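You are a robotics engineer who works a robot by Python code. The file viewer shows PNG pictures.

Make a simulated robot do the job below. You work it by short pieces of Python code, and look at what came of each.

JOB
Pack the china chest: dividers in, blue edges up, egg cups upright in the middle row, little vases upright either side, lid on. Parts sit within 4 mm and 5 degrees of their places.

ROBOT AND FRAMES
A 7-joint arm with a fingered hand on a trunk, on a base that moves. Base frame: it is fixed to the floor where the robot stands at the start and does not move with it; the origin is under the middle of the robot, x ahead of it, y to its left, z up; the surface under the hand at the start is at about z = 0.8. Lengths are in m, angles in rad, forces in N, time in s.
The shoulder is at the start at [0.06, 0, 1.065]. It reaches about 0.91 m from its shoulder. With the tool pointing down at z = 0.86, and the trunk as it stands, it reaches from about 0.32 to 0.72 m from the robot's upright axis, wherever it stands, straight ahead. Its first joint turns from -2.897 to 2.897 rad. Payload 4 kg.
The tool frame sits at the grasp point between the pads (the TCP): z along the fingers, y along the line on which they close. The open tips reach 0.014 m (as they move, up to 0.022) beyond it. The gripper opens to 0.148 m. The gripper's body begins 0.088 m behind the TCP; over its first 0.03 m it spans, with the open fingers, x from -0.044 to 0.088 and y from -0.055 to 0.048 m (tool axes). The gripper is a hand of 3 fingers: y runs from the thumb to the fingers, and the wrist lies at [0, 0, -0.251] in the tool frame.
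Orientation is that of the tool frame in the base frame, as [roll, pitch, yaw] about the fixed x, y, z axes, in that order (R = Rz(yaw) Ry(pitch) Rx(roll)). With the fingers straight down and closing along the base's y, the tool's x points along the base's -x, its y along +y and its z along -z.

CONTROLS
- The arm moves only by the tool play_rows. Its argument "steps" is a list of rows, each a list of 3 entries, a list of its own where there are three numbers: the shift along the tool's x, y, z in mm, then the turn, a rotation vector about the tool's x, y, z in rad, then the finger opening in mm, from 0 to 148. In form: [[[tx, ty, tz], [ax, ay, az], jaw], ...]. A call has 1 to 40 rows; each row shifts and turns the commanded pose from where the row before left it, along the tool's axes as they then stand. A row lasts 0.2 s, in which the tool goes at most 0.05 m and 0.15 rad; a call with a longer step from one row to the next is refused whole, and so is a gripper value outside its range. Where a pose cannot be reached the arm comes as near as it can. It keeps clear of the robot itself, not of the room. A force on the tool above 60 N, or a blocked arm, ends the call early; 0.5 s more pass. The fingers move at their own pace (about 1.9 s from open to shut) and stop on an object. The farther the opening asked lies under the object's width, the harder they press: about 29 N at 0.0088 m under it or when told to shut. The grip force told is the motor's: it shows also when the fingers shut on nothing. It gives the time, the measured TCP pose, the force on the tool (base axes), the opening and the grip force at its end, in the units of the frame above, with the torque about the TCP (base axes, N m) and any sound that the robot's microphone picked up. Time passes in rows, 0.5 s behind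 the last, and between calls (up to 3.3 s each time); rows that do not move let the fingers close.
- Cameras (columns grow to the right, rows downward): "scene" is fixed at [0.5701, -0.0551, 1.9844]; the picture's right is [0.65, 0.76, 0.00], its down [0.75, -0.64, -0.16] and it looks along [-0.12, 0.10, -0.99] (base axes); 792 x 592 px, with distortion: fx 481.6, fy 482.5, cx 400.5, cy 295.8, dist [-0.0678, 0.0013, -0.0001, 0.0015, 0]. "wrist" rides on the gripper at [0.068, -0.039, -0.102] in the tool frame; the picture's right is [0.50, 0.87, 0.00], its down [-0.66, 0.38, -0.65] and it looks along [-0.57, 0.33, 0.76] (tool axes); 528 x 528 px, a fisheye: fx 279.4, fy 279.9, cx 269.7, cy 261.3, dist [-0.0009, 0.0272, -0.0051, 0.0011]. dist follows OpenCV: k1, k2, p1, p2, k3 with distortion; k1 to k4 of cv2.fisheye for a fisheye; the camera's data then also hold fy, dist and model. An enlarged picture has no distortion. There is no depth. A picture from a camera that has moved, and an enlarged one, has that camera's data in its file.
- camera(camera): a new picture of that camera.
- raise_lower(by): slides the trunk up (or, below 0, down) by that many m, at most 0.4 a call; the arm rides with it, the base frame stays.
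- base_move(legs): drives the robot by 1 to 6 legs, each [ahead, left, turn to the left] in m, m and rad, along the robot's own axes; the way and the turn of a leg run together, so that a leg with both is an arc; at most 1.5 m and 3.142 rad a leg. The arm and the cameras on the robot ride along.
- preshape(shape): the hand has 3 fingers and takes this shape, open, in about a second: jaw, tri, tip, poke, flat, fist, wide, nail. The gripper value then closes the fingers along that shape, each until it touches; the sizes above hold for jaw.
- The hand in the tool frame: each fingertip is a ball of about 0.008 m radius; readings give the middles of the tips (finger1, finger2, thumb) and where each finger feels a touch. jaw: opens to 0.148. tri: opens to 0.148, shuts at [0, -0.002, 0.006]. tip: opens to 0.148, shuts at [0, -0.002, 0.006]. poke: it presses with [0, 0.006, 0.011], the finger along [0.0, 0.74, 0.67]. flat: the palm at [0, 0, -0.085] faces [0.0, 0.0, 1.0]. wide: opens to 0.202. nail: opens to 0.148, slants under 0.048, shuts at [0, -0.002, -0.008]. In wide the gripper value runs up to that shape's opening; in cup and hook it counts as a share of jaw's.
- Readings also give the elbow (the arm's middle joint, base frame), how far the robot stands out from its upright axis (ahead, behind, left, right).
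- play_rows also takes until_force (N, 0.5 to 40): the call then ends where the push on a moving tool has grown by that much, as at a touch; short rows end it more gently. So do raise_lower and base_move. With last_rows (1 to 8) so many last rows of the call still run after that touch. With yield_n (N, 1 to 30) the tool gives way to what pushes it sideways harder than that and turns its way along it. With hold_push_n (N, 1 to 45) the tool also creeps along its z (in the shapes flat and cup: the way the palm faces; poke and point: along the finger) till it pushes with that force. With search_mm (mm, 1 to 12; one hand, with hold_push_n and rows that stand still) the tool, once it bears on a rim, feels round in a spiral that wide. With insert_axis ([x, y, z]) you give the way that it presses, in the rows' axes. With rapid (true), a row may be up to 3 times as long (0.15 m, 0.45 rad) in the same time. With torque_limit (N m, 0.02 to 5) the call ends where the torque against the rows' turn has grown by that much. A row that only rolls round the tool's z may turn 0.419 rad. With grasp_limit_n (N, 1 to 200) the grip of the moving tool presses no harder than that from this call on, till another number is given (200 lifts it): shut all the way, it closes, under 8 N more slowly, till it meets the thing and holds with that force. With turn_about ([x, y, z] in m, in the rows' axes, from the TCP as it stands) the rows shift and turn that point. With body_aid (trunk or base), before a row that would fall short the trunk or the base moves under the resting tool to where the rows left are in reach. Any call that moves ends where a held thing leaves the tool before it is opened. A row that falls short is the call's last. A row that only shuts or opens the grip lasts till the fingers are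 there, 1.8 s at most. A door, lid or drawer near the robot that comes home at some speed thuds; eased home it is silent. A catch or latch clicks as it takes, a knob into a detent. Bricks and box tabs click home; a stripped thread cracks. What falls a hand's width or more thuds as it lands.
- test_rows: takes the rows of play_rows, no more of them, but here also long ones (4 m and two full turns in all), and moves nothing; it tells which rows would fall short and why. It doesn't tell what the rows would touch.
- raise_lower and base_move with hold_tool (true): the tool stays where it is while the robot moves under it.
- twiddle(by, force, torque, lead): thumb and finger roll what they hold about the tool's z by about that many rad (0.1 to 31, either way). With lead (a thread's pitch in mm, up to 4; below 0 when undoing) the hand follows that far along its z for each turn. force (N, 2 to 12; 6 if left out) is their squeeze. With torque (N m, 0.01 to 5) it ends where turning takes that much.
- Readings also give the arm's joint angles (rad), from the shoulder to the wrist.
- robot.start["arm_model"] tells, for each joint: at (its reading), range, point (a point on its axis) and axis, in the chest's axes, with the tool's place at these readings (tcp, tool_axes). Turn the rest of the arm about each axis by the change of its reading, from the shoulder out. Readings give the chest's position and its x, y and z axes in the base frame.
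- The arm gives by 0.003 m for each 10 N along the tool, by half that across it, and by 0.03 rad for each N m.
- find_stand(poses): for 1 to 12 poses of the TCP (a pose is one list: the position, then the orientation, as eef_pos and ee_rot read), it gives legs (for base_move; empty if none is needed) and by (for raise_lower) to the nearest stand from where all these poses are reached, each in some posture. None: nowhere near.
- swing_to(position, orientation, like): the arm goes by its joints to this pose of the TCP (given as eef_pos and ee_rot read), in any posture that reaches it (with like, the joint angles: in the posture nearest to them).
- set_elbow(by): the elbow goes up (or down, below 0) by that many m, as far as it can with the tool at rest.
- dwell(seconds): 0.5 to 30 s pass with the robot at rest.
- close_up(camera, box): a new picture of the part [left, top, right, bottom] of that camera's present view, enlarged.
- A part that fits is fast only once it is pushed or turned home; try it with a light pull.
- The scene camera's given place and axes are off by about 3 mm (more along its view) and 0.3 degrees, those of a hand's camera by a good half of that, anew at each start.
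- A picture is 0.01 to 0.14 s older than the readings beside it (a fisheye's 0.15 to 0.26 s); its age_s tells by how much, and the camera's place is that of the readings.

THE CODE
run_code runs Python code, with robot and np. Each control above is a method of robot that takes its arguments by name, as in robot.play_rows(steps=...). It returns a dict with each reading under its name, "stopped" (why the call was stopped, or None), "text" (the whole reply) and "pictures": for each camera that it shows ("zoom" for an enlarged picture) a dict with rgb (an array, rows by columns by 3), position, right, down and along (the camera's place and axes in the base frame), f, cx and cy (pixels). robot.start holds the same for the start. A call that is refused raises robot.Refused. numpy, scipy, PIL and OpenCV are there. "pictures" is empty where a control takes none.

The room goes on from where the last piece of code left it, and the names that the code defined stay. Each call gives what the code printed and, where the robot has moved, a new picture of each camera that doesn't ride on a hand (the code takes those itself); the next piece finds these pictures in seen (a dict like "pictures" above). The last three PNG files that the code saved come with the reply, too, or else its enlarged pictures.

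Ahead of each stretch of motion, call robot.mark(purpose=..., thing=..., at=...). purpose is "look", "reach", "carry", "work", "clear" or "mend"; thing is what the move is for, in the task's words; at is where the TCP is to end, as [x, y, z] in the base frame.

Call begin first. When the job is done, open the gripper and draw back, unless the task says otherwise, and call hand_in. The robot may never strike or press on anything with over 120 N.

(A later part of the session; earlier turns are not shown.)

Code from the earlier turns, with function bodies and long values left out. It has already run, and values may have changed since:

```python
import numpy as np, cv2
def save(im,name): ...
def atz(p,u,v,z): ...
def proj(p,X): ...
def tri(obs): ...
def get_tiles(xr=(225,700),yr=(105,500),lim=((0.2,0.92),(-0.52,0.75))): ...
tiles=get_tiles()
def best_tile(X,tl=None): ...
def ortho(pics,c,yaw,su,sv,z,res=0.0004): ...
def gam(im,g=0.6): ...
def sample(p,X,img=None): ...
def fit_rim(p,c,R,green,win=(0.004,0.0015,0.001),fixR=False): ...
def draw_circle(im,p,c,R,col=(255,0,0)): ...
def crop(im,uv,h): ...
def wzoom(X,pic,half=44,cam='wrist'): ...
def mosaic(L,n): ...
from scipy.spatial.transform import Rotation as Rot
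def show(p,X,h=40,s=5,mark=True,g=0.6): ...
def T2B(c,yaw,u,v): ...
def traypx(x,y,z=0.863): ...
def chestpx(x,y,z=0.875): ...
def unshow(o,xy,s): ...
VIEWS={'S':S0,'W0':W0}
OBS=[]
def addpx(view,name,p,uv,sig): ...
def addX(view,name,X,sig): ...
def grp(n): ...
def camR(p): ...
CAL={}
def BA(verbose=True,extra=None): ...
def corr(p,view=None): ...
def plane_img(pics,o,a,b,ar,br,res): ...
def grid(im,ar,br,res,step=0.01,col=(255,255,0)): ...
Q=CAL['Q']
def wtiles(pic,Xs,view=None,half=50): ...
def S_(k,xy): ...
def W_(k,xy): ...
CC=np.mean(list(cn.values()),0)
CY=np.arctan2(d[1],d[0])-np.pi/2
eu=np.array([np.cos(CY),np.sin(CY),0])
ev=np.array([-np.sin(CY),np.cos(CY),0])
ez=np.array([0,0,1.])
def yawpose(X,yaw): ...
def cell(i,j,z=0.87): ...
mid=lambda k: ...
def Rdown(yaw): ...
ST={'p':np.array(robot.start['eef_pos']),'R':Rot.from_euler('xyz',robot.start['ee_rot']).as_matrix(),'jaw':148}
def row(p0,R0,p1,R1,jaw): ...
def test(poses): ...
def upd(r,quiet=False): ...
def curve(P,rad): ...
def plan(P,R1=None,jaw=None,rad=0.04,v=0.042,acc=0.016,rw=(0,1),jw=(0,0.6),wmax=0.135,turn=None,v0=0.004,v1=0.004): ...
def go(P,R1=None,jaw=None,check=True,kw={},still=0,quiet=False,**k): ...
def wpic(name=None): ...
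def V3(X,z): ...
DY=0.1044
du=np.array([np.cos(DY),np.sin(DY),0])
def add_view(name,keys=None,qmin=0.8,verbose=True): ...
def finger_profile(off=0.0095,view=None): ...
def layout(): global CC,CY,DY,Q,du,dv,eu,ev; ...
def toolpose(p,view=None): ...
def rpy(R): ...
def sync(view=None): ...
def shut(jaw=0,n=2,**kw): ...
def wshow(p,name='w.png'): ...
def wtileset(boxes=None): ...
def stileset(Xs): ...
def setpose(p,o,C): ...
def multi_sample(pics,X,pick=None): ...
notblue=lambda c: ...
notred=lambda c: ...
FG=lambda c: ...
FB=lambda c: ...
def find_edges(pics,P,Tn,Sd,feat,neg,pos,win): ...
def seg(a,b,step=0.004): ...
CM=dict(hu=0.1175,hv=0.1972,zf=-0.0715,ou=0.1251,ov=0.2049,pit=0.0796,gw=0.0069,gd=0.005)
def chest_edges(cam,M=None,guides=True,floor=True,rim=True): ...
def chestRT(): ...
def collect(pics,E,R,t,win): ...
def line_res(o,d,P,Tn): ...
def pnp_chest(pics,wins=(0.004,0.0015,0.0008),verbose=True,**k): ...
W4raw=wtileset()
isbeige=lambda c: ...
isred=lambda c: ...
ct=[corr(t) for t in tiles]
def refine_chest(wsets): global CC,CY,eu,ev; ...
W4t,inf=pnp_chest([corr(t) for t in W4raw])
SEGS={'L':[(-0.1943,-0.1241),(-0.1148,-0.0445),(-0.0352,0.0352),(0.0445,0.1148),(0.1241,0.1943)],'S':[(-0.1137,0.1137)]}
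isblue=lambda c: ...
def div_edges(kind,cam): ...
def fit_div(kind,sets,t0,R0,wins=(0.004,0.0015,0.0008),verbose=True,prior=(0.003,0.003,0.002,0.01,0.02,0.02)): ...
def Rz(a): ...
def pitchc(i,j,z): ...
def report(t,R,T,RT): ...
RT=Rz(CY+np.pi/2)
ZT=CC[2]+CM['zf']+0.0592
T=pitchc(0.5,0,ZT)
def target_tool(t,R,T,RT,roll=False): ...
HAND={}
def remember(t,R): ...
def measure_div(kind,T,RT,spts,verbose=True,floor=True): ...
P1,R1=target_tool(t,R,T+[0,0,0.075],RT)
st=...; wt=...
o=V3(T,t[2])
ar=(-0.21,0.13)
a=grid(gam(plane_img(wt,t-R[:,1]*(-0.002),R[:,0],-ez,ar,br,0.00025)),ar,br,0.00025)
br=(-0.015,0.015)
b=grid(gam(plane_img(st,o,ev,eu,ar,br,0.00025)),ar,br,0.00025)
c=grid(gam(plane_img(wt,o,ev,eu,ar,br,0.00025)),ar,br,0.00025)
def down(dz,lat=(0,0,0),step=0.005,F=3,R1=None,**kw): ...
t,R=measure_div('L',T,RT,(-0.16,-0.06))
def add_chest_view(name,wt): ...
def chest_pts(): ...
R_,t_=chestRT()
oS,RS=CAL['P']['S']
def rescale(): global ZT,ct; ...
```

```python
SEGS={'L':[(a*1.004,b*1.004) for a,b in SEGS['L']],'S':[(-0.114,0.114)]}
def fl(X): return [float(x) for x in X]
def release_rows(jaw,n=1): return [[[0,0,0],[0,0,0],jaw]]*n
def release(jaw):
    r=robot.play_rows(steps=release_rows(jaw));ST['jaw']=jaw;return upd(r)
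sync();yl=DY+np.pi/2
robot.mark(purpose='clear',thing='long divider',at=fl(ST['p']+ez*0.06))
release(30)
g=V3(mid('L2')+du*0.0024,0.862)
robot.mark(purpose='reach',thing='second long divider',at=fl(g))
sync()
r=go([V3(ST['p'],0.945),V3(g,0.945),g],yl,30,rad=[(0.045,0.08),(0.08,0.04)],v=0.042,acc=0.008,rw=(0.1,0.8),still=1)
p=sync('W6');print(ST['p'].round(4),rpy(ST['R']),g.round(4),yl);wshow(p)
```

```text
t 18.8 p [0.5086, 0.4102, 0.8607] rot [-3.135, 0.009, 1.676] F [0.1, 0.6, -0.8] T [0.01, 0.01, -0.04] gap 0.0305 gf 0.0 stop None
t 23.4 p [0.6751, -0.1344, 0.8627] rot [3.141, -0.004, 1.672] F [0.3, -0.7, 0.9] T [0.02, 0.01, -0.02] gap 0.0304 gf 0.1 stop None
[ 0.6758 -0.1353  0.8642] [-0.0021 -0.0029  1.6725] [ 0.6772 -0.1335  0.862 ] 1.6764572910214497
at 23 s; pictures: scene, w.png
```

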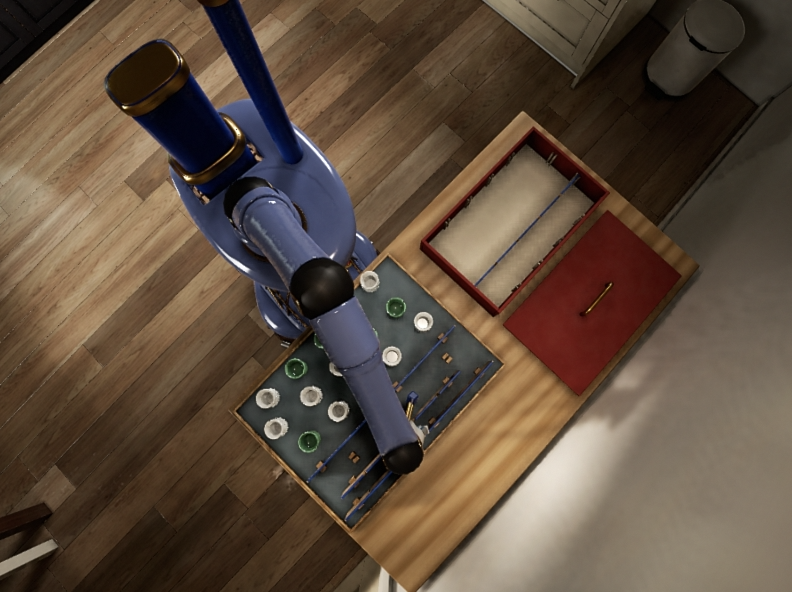

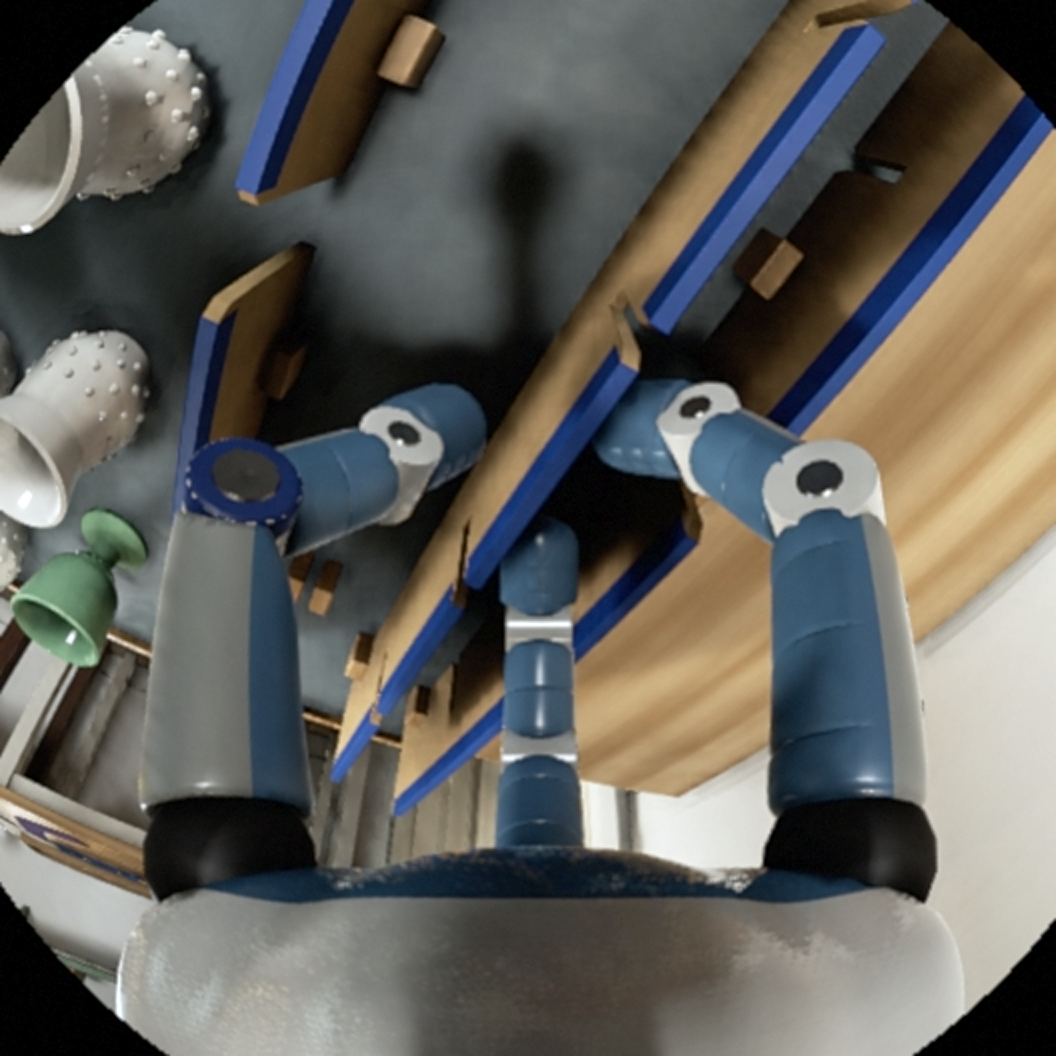

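```python
def cmd_pose():
    tips=np.array(ST['r']['fingertips']);rng=np.random.default_rng(1);A=[];B=[]
    for s in ([0,0,-300],[0,0,300],[300,0,0],[-300,0,0],[0,300,0],[0,-300,0]):
        s=np.array(s)+rng.uniform(-20,20,3)
        t=robot.test_rows(steps=[[fl(s),[0,0,0],float(ST['jaw'])]])
        A.append(tips+s/1000);B.append(np.array(t['fingertips at the last pose, as now bent (base frame)']))
    A=np.vstack(A);B=np.vstack(B);R=Rot.align_vectors(B-B.mean(0),A-A.mean(0))[0].as_matrix()
    return B.mean(0)-R@A.mean(0),R
ERR=[]
def logerr(tag):
    p,R=cmd_pose();e=ST['p']-p;w=Rot.from_matrix(ST['R']@R.T).as_rotvec()
    ERR.append((tag,p,e,w,ST['r']['joint angles']));print(tag,'cmd',p.round(4),rpy(R),'err mm',(e*1e3).round(1),'mrad',(w*1e3).round(1));return p,R
logerr('L2 grip')
add_view('W6',qmin=0.7)
r=shut(0,1);sync();pc,Rc=logerr('L2 shut')
wt=[corr(t) for t in wtileset()];t,R=fit_div('L',[wt],mid('L2'),Rz(DY+np.pi/2));report(t,R,mid('L2'),Rz(DY+np.pi/2));remember(t,R);print(HAND['t'].round(4))
RT=Rz(CY+np.pi/2);T=pitchc(-0.5,0,ZT)
R1=Rdown(CY+np.pi/2);P1=T+[0,0,0.078]-R1@HAND['t']
robot.mark(purpose='carry',thing='second long divider',at=fl(P1-[0,0,0.078]))
ST['p'],ST['R']=pc,Rc
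r=go([V3(pc,0.965),V3(P1,0.965),P1],R1,rad=[(0.03,0.06),(0.08,0.02)],v=0.04,acc=0.009,rw=(0.1,0.8),still=1)
t,R=measure_div('L',T,RT,(-0.16,-0.06));print(HAND['t'].round(4));logerr('L2 hover');wshow(ST['pic']);save(gam(ST['st'][0]['rgb']),'s.png')
```

```text
L2 grip cmd [ 0.6751 -0.1332  0.8625] [-0.0034  0.0007  1.6716] err mm [ 0.7 -2.1  1.6] mrad [3.4 1.7 0.9]
g5 [1.7 1.1] 22.91 0.77 True | added 1
t 24.9 p [0.6752, -0.1346, 0.8628] rot [3.141, -0.002, 1.672] F [-0.2, 0.0, -0.4] T [0.03, -0.03, 0.0] gap 0.0028 gf 29.4 stop None
    touch: [[0.0043, 0.0006, 0.0055], [-0.003, 0.0013, 0.006], [-0.0005, -0.0047, 0.0062]]
L2 shut cmd [ 0.675  -0.1333  0.8627] [-0.0034  0.0009  1.6716] err mm [ 0.9 -2.2  1.6] mrad [3.  0.8 1. ]
div n [155] med 0.04 sd [ 0.11  0.08  0.15 11.19  1.27  0.52]
off along/across/up mm [ 0.18  2.14 -0.59] roll,pitch,yaw mrad [-49.4   0.1   0.9]
[ 0.0019 -0.0031 -0.0033]
t 29.5 p [0.4289, 0.4013, 0.9417] rot [3.14, 0.001, 1.672] F [0.1, -0.3, 0.0] T [0.0, 0.0, 0.02] gap 0.0033 gf 29.1 stop None
    touch: [-, -, [0.0002, -0.0036, 0.0052]]
pnp [-0.38 -1.71  4.2  -1.13 -2.21 -1.17] n 135 med 0.04 sd [0.37 0.28 0.27 0.71 1.51 0.53]
div n [160, 80] med 0.11 sd [0.09 0.07 0.16 9.61 1.52 0.47]
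off along/across/up mm [-1.89 -0.22 82.81] roll,pitch,yaw mrad [-4.6 11.2 13.7]
[ 0.0002 -0.0019 -0.0092]
L2 hover cmd [0.43   0.4007 0.9417] [-0.0002 -0.0003  1.6769] err mm [-0.7 -0.2 -0.6] mrad [ 1.3 -1.7 -4.1]
at 30 s; pictures: scene, w.png, s.png
```

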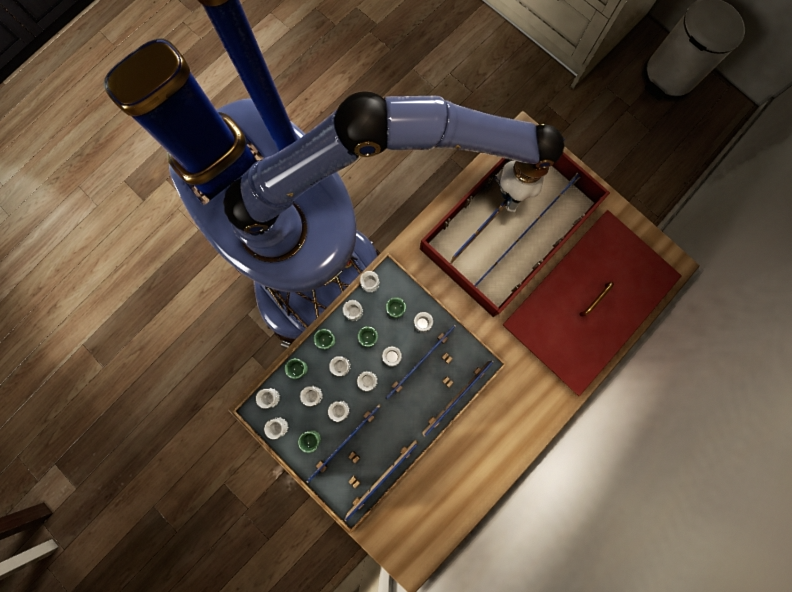

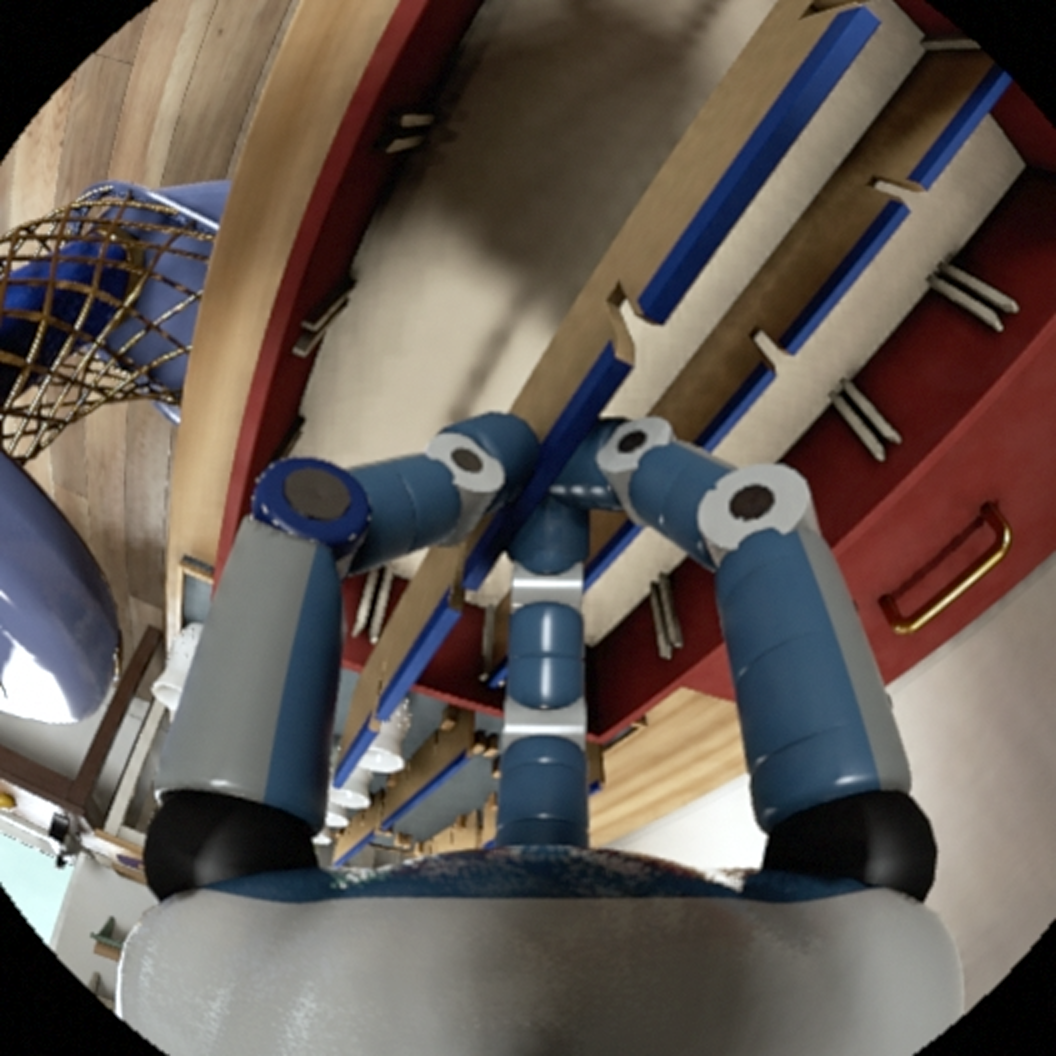

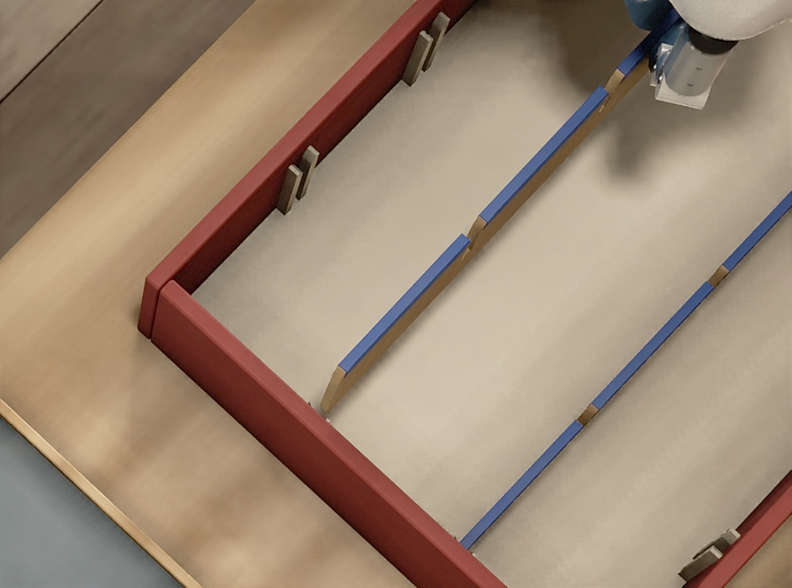

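```python
sync();raw=wtileset();wt,inf=pnp_chest([corr(t) for t in raw])
for i in np.unique(inf[3]):
    k=inf[3]==i;print(inf[0][k].mean(0).round(3),inf[1][k][0].round(0),k.sum(),np.median(inf[4][k]).round(2),inf[4][k].std().round(2))
st=ST['st']
for sets in ([wt],[st]):
    t2,R2=fit_div('L',sets,t,RT);report(t2,R2,T,RT)
def divviews(wt,st,t,R,T,RT,ar=(-0.21,0.13)):
    o=V3(T,t[2]);br=(-0.015,0.075);s=np.sign((wt[0]['position']-t)@R[:,1])
    a=grid(gam(plane_img(wt,t+R[:,1]*s*0.002,R[:,0],-R[:,2],ar,br,0.00025)),ar,br,0.00025)
    br=(-0.015,0.015)
    b=grid(gam(plane_img(st,o,RT[:,0],RT[:,1],ar,br,0.00025)),ar,br,0.00025)
    c=grid(gam(plane_img(wt,o,RT[:,0],RT[:,1],ar,br,0.00025)),ar,br,0.00025)
    return np.vstack([a,b,c])
save(divviews(wt,st,t,R,T,RT),'a.png')
```

```text
pnp [-0.39 -1.7   4.18 -1.18 -2.26 -1.13] n 133 med 0.04 sd [0.37 0.27 0.27 0.71 1.5  0.52]
[-0.118 -0.138 -0.073] [0. 1. 0.] 1 0.29 0.0
[-0.118 -0.082 -0.073] [0. 1. 0.] 8 -0.03 0.18
[-0.118 -0.014 -0.073] [0. 1. 0.] 4 0.08 0.04
[-0.118  0.097 -0.073] [0. 1. 0.] 3 0.04 0.0
[ 0.    -0.198 -0.073] [1. 0. 0.] 2 0.43 0.0
[-0.126 -0.05   0.   ] [0. 1. 0.] 33 -0.04 0.15
[ 0.013 -0.206  0.   ] [1. 0. 0.] 6 -0.09 0.3
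[-0.113 -0.047 -0.033] [0. 0. 1.] 3 -0.04 0.0
[-0.113  0.033 -0.03 ] [0. 0. 1.] 2 -0.13 0.0
[-0.033 -0.193 -0.046] [0. 0. 1.] 3 -0.04 0.04
[ 0.118 -0.16  -0.073] [0. 1. 0.] 9 0.05 0.0
[ 0.118 -0.099 -0.073] [0. 1. 0.] 2 0.04 0.0
[ 0.118  0.006 -0.073] [0. 1. 0.] 7 0.04 0.04
[ 0.118  0.08  -0.073] [0. 1. 0.] 9 0.04 0.04
[ 0.118  0.152 -0.073] [0. 1. 0.] 4 0.03 0.0
[ 0.016  0.198 -0.073] [1. 0. 0.] 3 -0.11 0.0
[ 0.094  0.198 -0.073] [1. 0. 0.] 4 -0.04 0.0
[ 0.126 -0.022  0.   ] [0. 1. 0.] 10 -0.17 0.12
[0.034 0.206 0.   ] [1. 0. 0.] 1 -0.11 0.0
[ 0.113 -0.127 -0.041] [0. 0. 1.] 6 -0.04 0.03
[ 0.113  0.033 -0.041] [0. 0. 1.] 6 0.04 0.04
[ 0.113  0.127 -0.036] [0. 0. 1.] 4 0.08 0.04
[-0.033  0.193 -0.049] [0. 0. 1.] 3 0.11 0.0
div n [163] med 0.05 sd [ 0.11  0.08  0.15 11.62  1.25  0.55]
off along/across/up mm [-1.75 -0.05 83.05] roll,pitch,yaw mrad [-15.   12.1  13.3]
div n [79] med 0.05 sd [ 1.11  0.25  2.27 12.56 11.24  1.38]
off along/across/up mm [-1.76 -0.44 82.  ] roll,pitch,yaw mrad [11.9 14.8 12.8]
at 30 s; pictures: a.png
```

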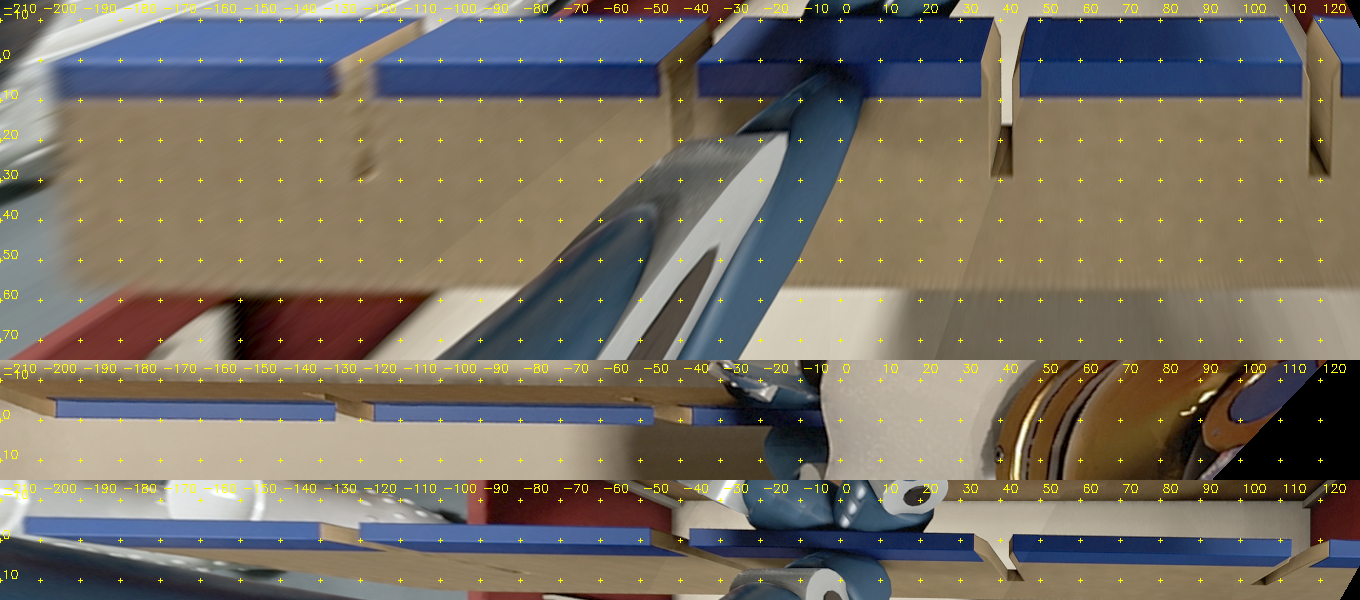

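```python
_=pnp_chest([corr(t_) for t_ in W4raw])
print(ST['r']['text'])
print(raw[0]['position'],corr(raw[0])['position'],wt[0]['position'])
T1=pitchc(0.5,0,ZT)
t2,R2=fit_div('L',[wt],T1,RT);report(t2,R2,T1,RT)
s1=stileset([T1+ev*s for s in (-0.15,0,0.15)])
t2,R2=fit_div('L',[s1],T1,RT);report(t2,R2,T1,RT)
t2,R2=fit_div('L',[wt,s1],T1,RT);report(t2,R2,T1,RT)
```

```text
pnp [-0.34  0.07 -0.53  0.06 -0.99 -0.13] n 127 med 0.04 sd [0.3  0.2  0.11 0.64 1.09 0.36]
time_s: 29.5
eef_pos: [0.4289, 0.4013, 0.9417]
ee_rot: [3.14, 0.001, 1.672]
contact_force: [0.1, -0.3, 0.0]
wrist_torque: [0.0, 0.0, 0.02]
finger_gap: 0.0033
gripper_force: 29.1
shape: jaw
fingertips: [[0.0049, 0.0057, 0.0034], [-0.0032, 0.0055, 0.0048], [0.0005, -0.0093, 0.0052]]
touch: [-, -, [0.0002, -0.0036, 0.0052]]
joint angles: [-1.073, 0.712, -0.154, 1.304, 0.11, 1.133, 0.81]
elbow: [0.2476, 0.1542, 1.2964]
joints allow a turn about the tool's z of: [2.618, -4.363]
trunk travel left (down, up): [-0.5, 0.09]
robot x, y, heading: [0.0575, -0.0571, -0.001]
stands out: [0.422, 0.336, 0.551, 0.311]
chest position: [0.0608, -0.0593, 1.064]
chest axes: [[1.0, 0.0, -0.0001], [0.0, 1.0, -0.0003], [0.0001, 0.0003, 1.0]]
[0.3835 0.4637 1.0427] [0.38482088 0.46290909 1.04240646] [0.38442747 0.46120893 1.04658811]
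div n [94] med 0.04 sd [0.17 0.62 0.95 9.64 5.65 3.69]
off along/across/up mm [-0.42  0.25  0.23] roll,pitch,yaw mrad [-2.1 -1.9  1.6]
div n [180] med 0.04 sd [ 0.79  0.04  1.95 10.    4.04  0.3 ]
off along/across/up mm [ 0.14  0.05 -0.53] roll,pitch,yaw mrad [-0.  -1.6  0.4]
div n [94, 180] med 0.04 sd [0.09 0.03 0.11 8.94 0.85 0.28]
off along/across/up mm [-0.13  0.05 -0.02] roll,pitch,yaw mrad [ 0.1 -0.3  0.4]
at 30 s; pictures: 320_zoom.png, 321_zoom.png, 322_zoom.png
```

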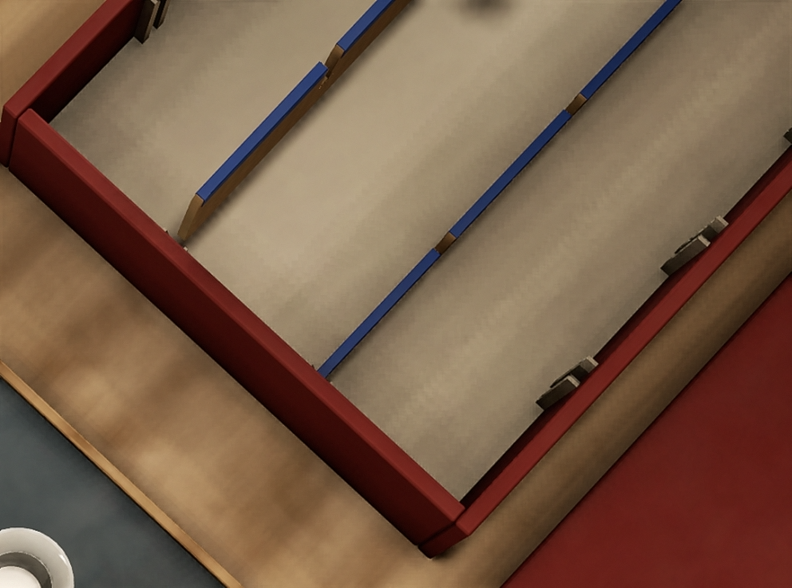

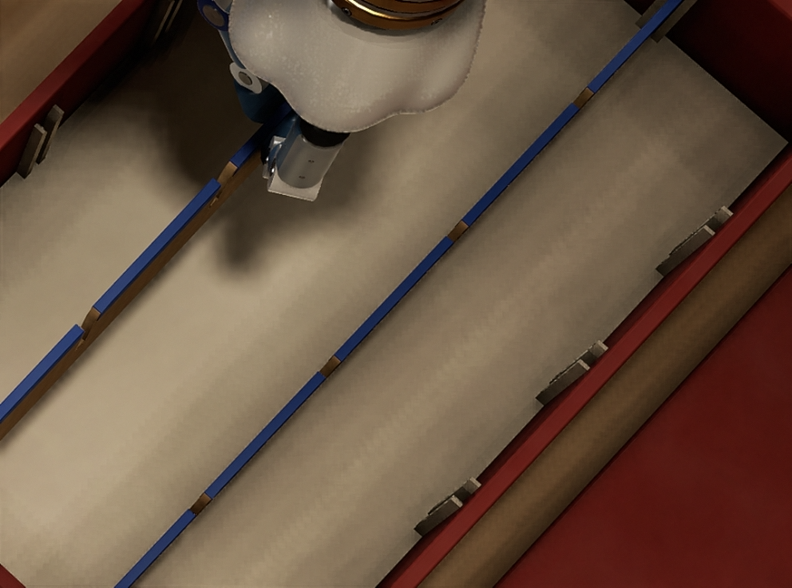

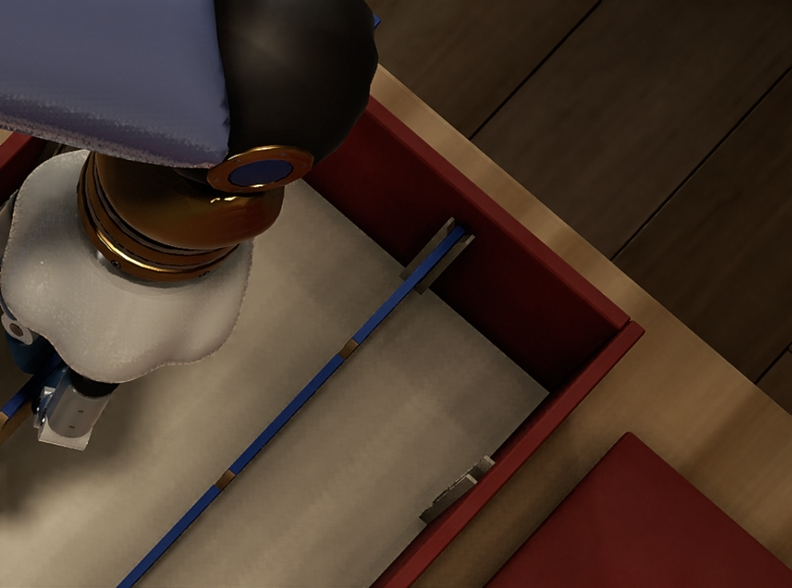

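```python
t,R=fit_div('L',[wt,st],t,RT);report(t,R,T,RT)
P1,R1=target_tool(t,R,T+[0,0,0.0785],RT);print(P1.round(4),rpy(R1))
r=go([P1],R1,v=0.004,still=2)
t,R=measure_div('L',T,RT,(-0.16,-0.06));print(HAND['t'].round(4));logerr('L2 hover2');save(divviews(ST['wt'],ST['st'],t,R,T,RT),'a.png')
```

```text
div n [160, 80] med 0.12 sd [0.09 0.07 0.16 6.97 1.54 0.49]
off along/across/up mm [-1.89 -0.24 82.8 ] roll,pitch,yaw mrad [-0.8 11.2 13.7]
[0.4289 0.4025 0.9368] [-0.0019 -0.0127  1.6591]
t 30.5 p [0.4297, 0.4009, 0.9374] rot [-3.137, -0.008, 1.662] F [1.6, -0.5, -0.4] T [-0.02, -0.03, 0.0] gap 0.0033 gf 28.6 stop None
    touch: [-, -, [0.0001, -0.0043, 0.0048]]
pnp [-1.38 -0.51  0.9   0.5  -2.21  0.08] n 127 med 0.04 sd [0.38 0.26 0.28 0.7  1.56 0.53]
div n [161, 80] med 0.06 sd [0.08 0.06 0.14 6.69 1.13 0.45]
off along/across/up mm [ 0.61 -0.33 76.37] roll,pitch,yaw mrad [0.5 3.8 4. ]
[ 0.0017 -0.0028 -0.006 ]
L2 hover2 cmd [0.4296 0.4026 0.9373] [ 0.0002 -0.0116  1.6628] err mm [ 0.6 -0.9  0.6] mrad [-3.5  2.8 -0.4]
at 30 s; pictures: scene, a.png
```

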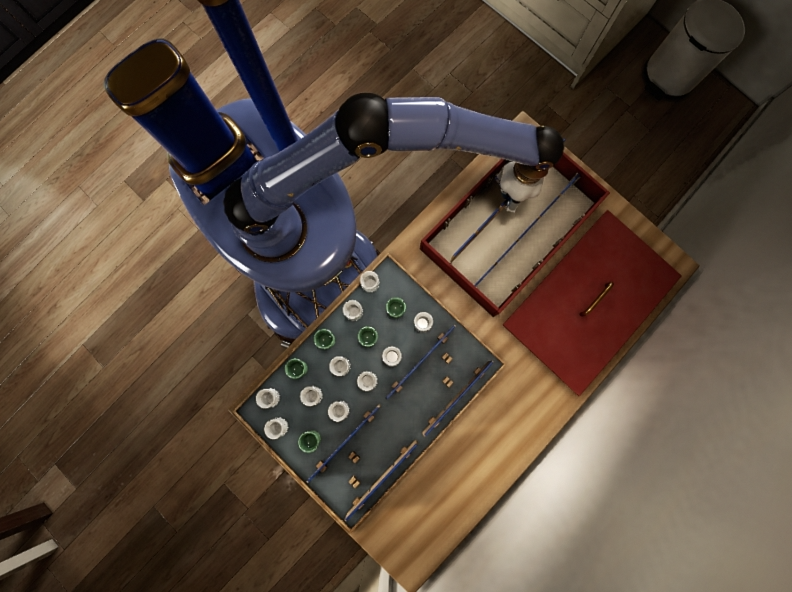

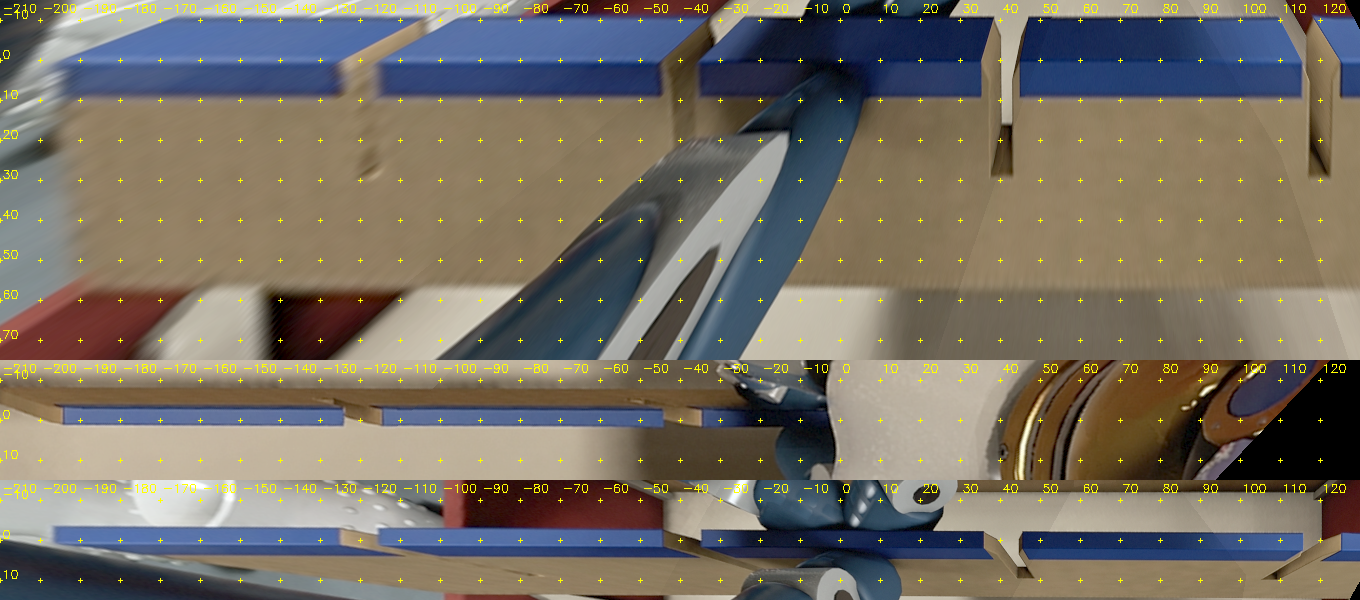

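```python
def insert(t,R,T,RT,gain=0.7,extra=0.002,F=3):
    d=RT.T@(t-T);w=Rot.from_matrix(RT.T@R).as_rotvec();w[0]=0
    R1=Rot.from_rotvec(-gain*(RT@w)).as_matrix()@ST['R']
    return down(d[2]+extra,-gain*(RT@np.array([d[0],d[1],0])),R1=R1,F=F)
r=insert(t,R,T,RT)
t,R=measure_div('L',T,RT,(-0.16,-0.06));print(HAND['t'].round(4));logerr('L2 in');wshow(ST['pic'])
save(gam(ST['st'][0]['rgb']),'s.png')
```

```text
t 34.5 p [0.4307, 0.4015, 0.8619] rot [3.138, -0.013, 1.664] F [-1.2, -0.7, -0.7] T [0.0, -0.01, -0.01] gap 0.0036 gf 28.8 stop stopped in row 16: the force on the tool changed by as much as was asked; the commanded pose now lies on the row's line, as far along as the tool got
    touch: [-, -, [0.0002, -0.0042, 0.0055]]
pnp [-0.31 -0.95  0.1   1.61 -2.17 -1.25] n 108 med 0.04 sd [0.34 0.24 0.26 0.74 1.61 0.77]
div n [161, 78] med 0.05 sd [0.09 0.07 0.14 9.07 1.15 0.46]
off along/across/up mm [ 0.04 -0.56  0.24] roll,pitch,yaw mrad [17.6  0.3 -0.1]
[ 0.0015 -0.0016 -0.0053]
L2 in cmd [0.4295 0.4017 0.8612] [ 0.0001 -0.0145  1.6605] err mm [-0.1 -0.5  1.2] mrad [ 0.2 -2.6  3.8]
at 34 s; pictures: scene, w.png, s.png
```

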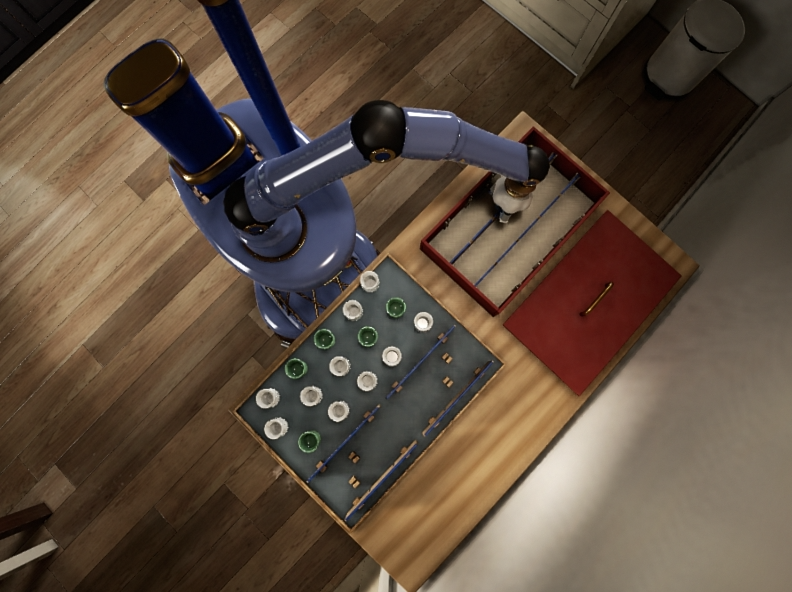

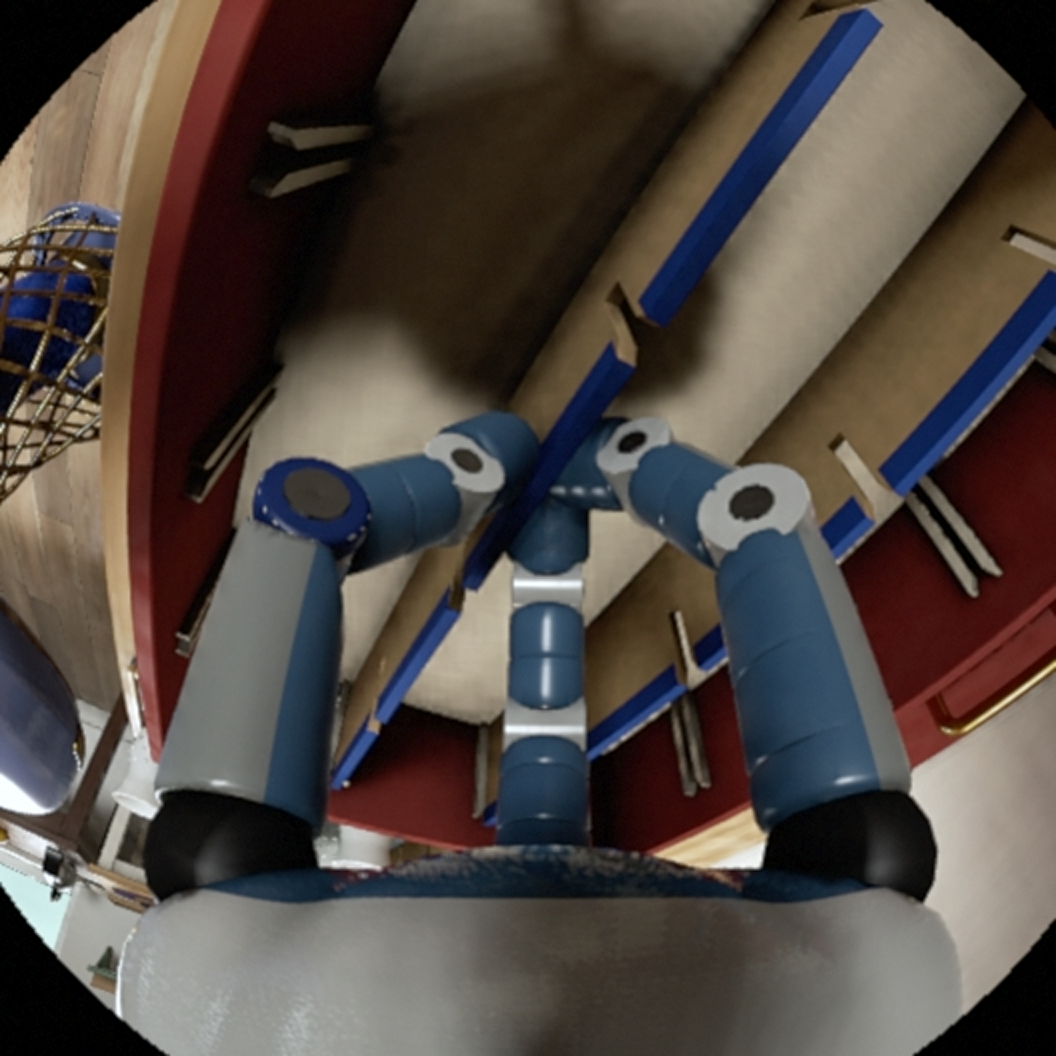

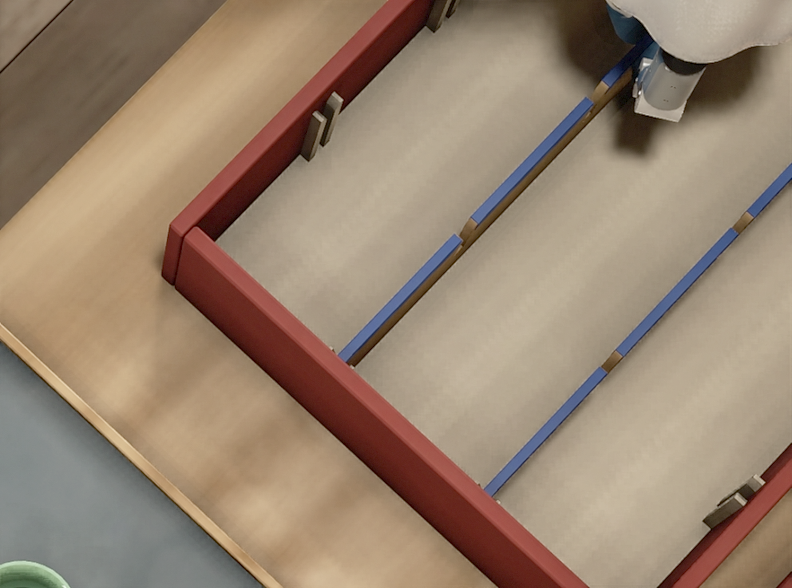

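```python
add_chest_view('W7',ST['wt'])
PLACED=[('L',pitchc(0.5,0,ZT),Rz(CY+np.pi/2)),('L',pitchc(-0.5,0,ZT),Rz(CY+np.pi/2))]
_ce=chest_edges
def all_edges(cam,M=None,**k):
    E=_ce(cam,M,**k)
    if M is not None: return E
    Rc,tc=chestRT();o=Rc@cam+tc
    for kind,t,R in PLACED:
        A=Rc.T@R;b=Rc.T@(t-tc)
        for P,Tn,Sd,f,n,p in div_edges(kind,R.T@(o-t)):
            if len(P)>6: P,Tn=P[::2],Tn[::2]
            elif len(PLACED)>2: continue
            E.append((P@A.T+b,Tn@A.T,A@np.array(Sd,float),f,n,p))
    return E
chest_edges=all_edges
def use_cmd():
    ST['p'],ST['R']=cmd_pose()
def fetch_div(name,label,prev):
    robot.mark(purpose='clear',thing=prev,at=fl(ST['p']+ez*0.06))
    release(30);use_cmd()
    g=V3(mid(name)+du*0.0024,0.862)
    robot.mark(purpose='reach',thing=label,at=fl(g))
    go([V3(ST['p'],0.94),V3(g,0.94),g],DY+np.pi/2,30,rad=[(0.04,0.08),(0.08,0.035)],v=0.042,acc=0.008,rw=(0.12,0.8))
    p=sync();logerr(name);return p
p=fetch_div('S4','short divider','second long divider');wshow(p)
```

```text
t 36.0 p [0.4307, 0.4017, 0.8616] rot [3.138, -0.013, 1.664] F [-0.4, 0.5, -0.5] T [0.0, 0.03, 0.01] gap 0.0309 gf 0.1 stop None
t 41.3 p [0.7281, -0.2379, 0.8611] rot [3.141, -0.002, 1.673] F [0.1, 0.1, 0.0] T [-0.02, -0.03, 0.03] gap 0.0306 gf 0.1 stop None
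S4 cmd [ 0.7282 -0.2369  0.8619] [-0.0002 -0.0004  1.6765] err mm [-0.2 -2.8 -0.2] mrad [ 1.8  3.2 -3.7]
at 41 s; pictures: scene, w.png
```

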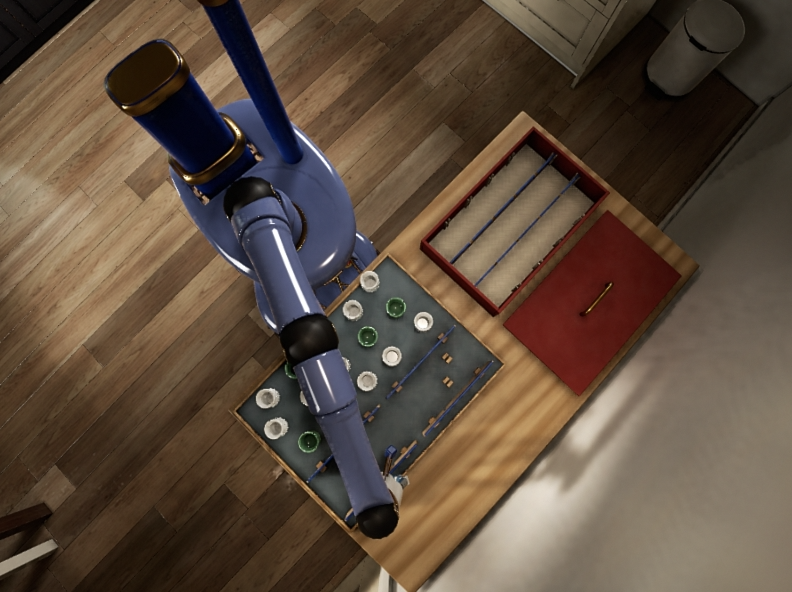

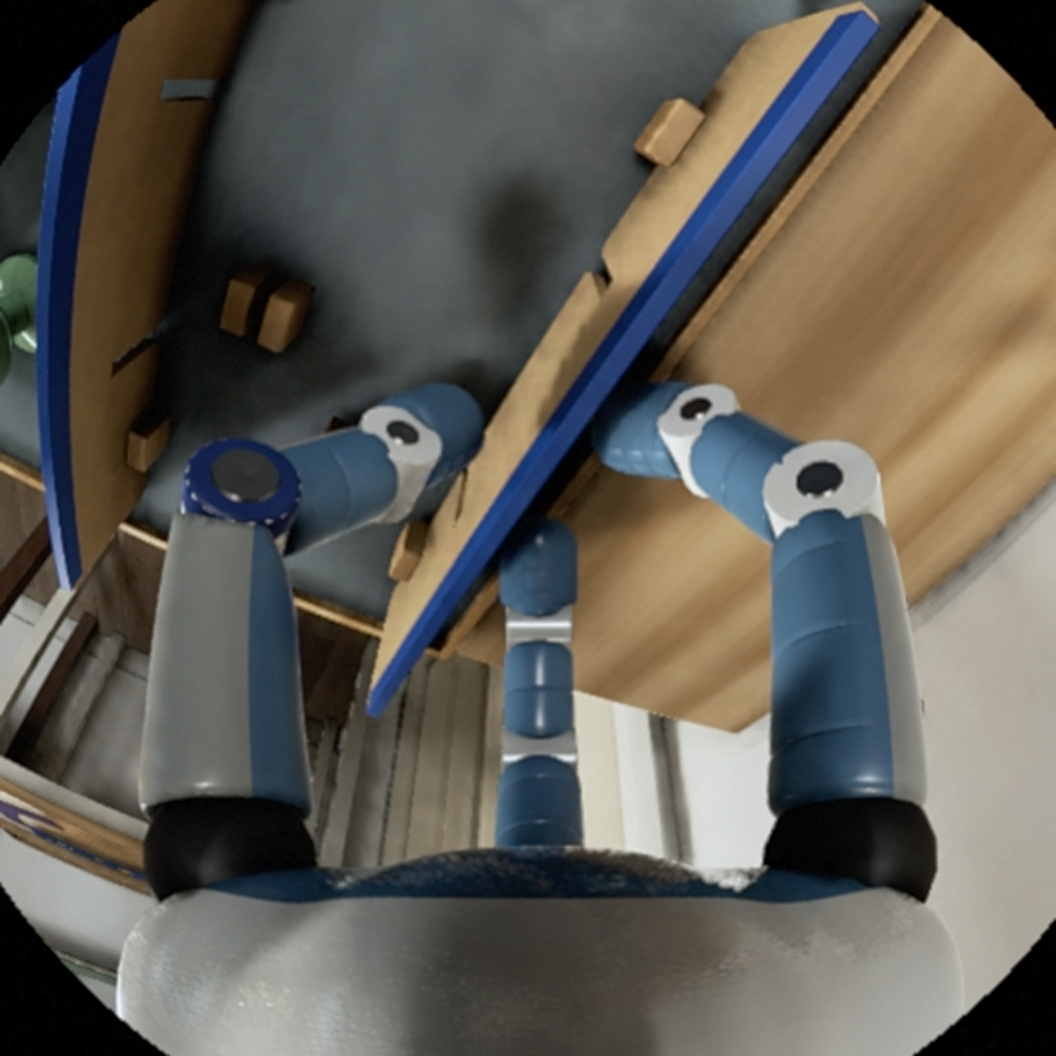

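```python
def carry_short(name,j,label):
    global T,RT
    shut(0,1);sync()
    wt=[corr(t) for t in wtileset()];R0=Rz(DY+np.pi/2)
    t,R=fit_div('S',[wt],mid(name),R0,prior=(0.003,0.003,0.001,0.003,0.01,0.01));report(t,R,mid(name),R0);remember(t,R);print(HAND['t'].round(4))
    HAND['t'][1]=-0.0021
    use_cmd();RT=Rz(CY+np.pi);T=pitchc(0,j,ZT);R1=Rdown(CY+np.pi);P1=T+[0,0,0.079]-R1@HAND['t']
    robot.mark(purpose='carry',thing=label,at=fl(P1-[0,0,0.079]))
    go([V3(ST['p'],0.962),V3(P1,0.962),P1],R1,rad=[(0.03,0.06),(0.08,0.02)],v=0.04,acc=0.008,rw=(0.13,0.88),still=1)
    t,R=measure_div('S',T,RT,(-0.06,0.06));print(HAND['t'].round(4));logerr(name+' hover')
    save(divviews(ST['wt'],ST['st'],t,R,T,RT,(-0.13,0.13)),'a.png');wshow(ST['pic']);save(gam(ST['st'][0]['rgb']),'s.png')
    return t,R
t,R=carry_short('S4',-1.5,'short divider')
```

```text
t 43.1 p [0.7284, -0.2378, 0.8606] rot [3.141, -0.002, 1.673] F [-0.4, 0.8, -0.2] T [0.01, -0.03, -0.01] gap 0.0053 gf 28.9 stop None
    touch: [-, -, [0.0004, -0.0047, 0.0053]]
div n [90] med 0.04 sd [0.92 0.21 0.63 3.06 9.52 3.2 ]
off along/across/up mm [-0.24  1.03  0.61] roll,pitch,yaw mrad [-0.5  5.4 -1.7]
[ 0.0025 -0.0032 -0.0074]
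t 48.0 p [0.4833, 0.2902, 0.9389] rot [3.139, -0.005, -3.04] F [0.3, 0.3, -0.6] T [0.02, 0.03, 0.04] gap 0.0052 gf 29.2 stop None
    touch: [-, -, [-0.0005, -0.0049, 0.0046]]
pnp [-0.92 -1.82  1.49  1.75 -2.67 -1.45] n 269 med 0.13 sd [0.18 0.18 0.17 0.65 0.8  0.38]
div n [103, 75] med 0.2 sd [0.18 0.12 0.31 8.1  3.26 1.22]
off along/across/up mm [-1.86  3.33 82.04] roll,pitch,yaw mrad [-2.9 -7.8 11.4]
[ 0.0017 -0.0045 -0.0105]
S4 hover cmd [0.4823 0.2897 0.9392] [ 0.0001  0.0005 -3.0364] err mm [ 0.7 -1.  -0.2] mrad [ 0.5  3.6 -2.9]
at 48 s; pictures: scene, a.png, w.png, s.png
```

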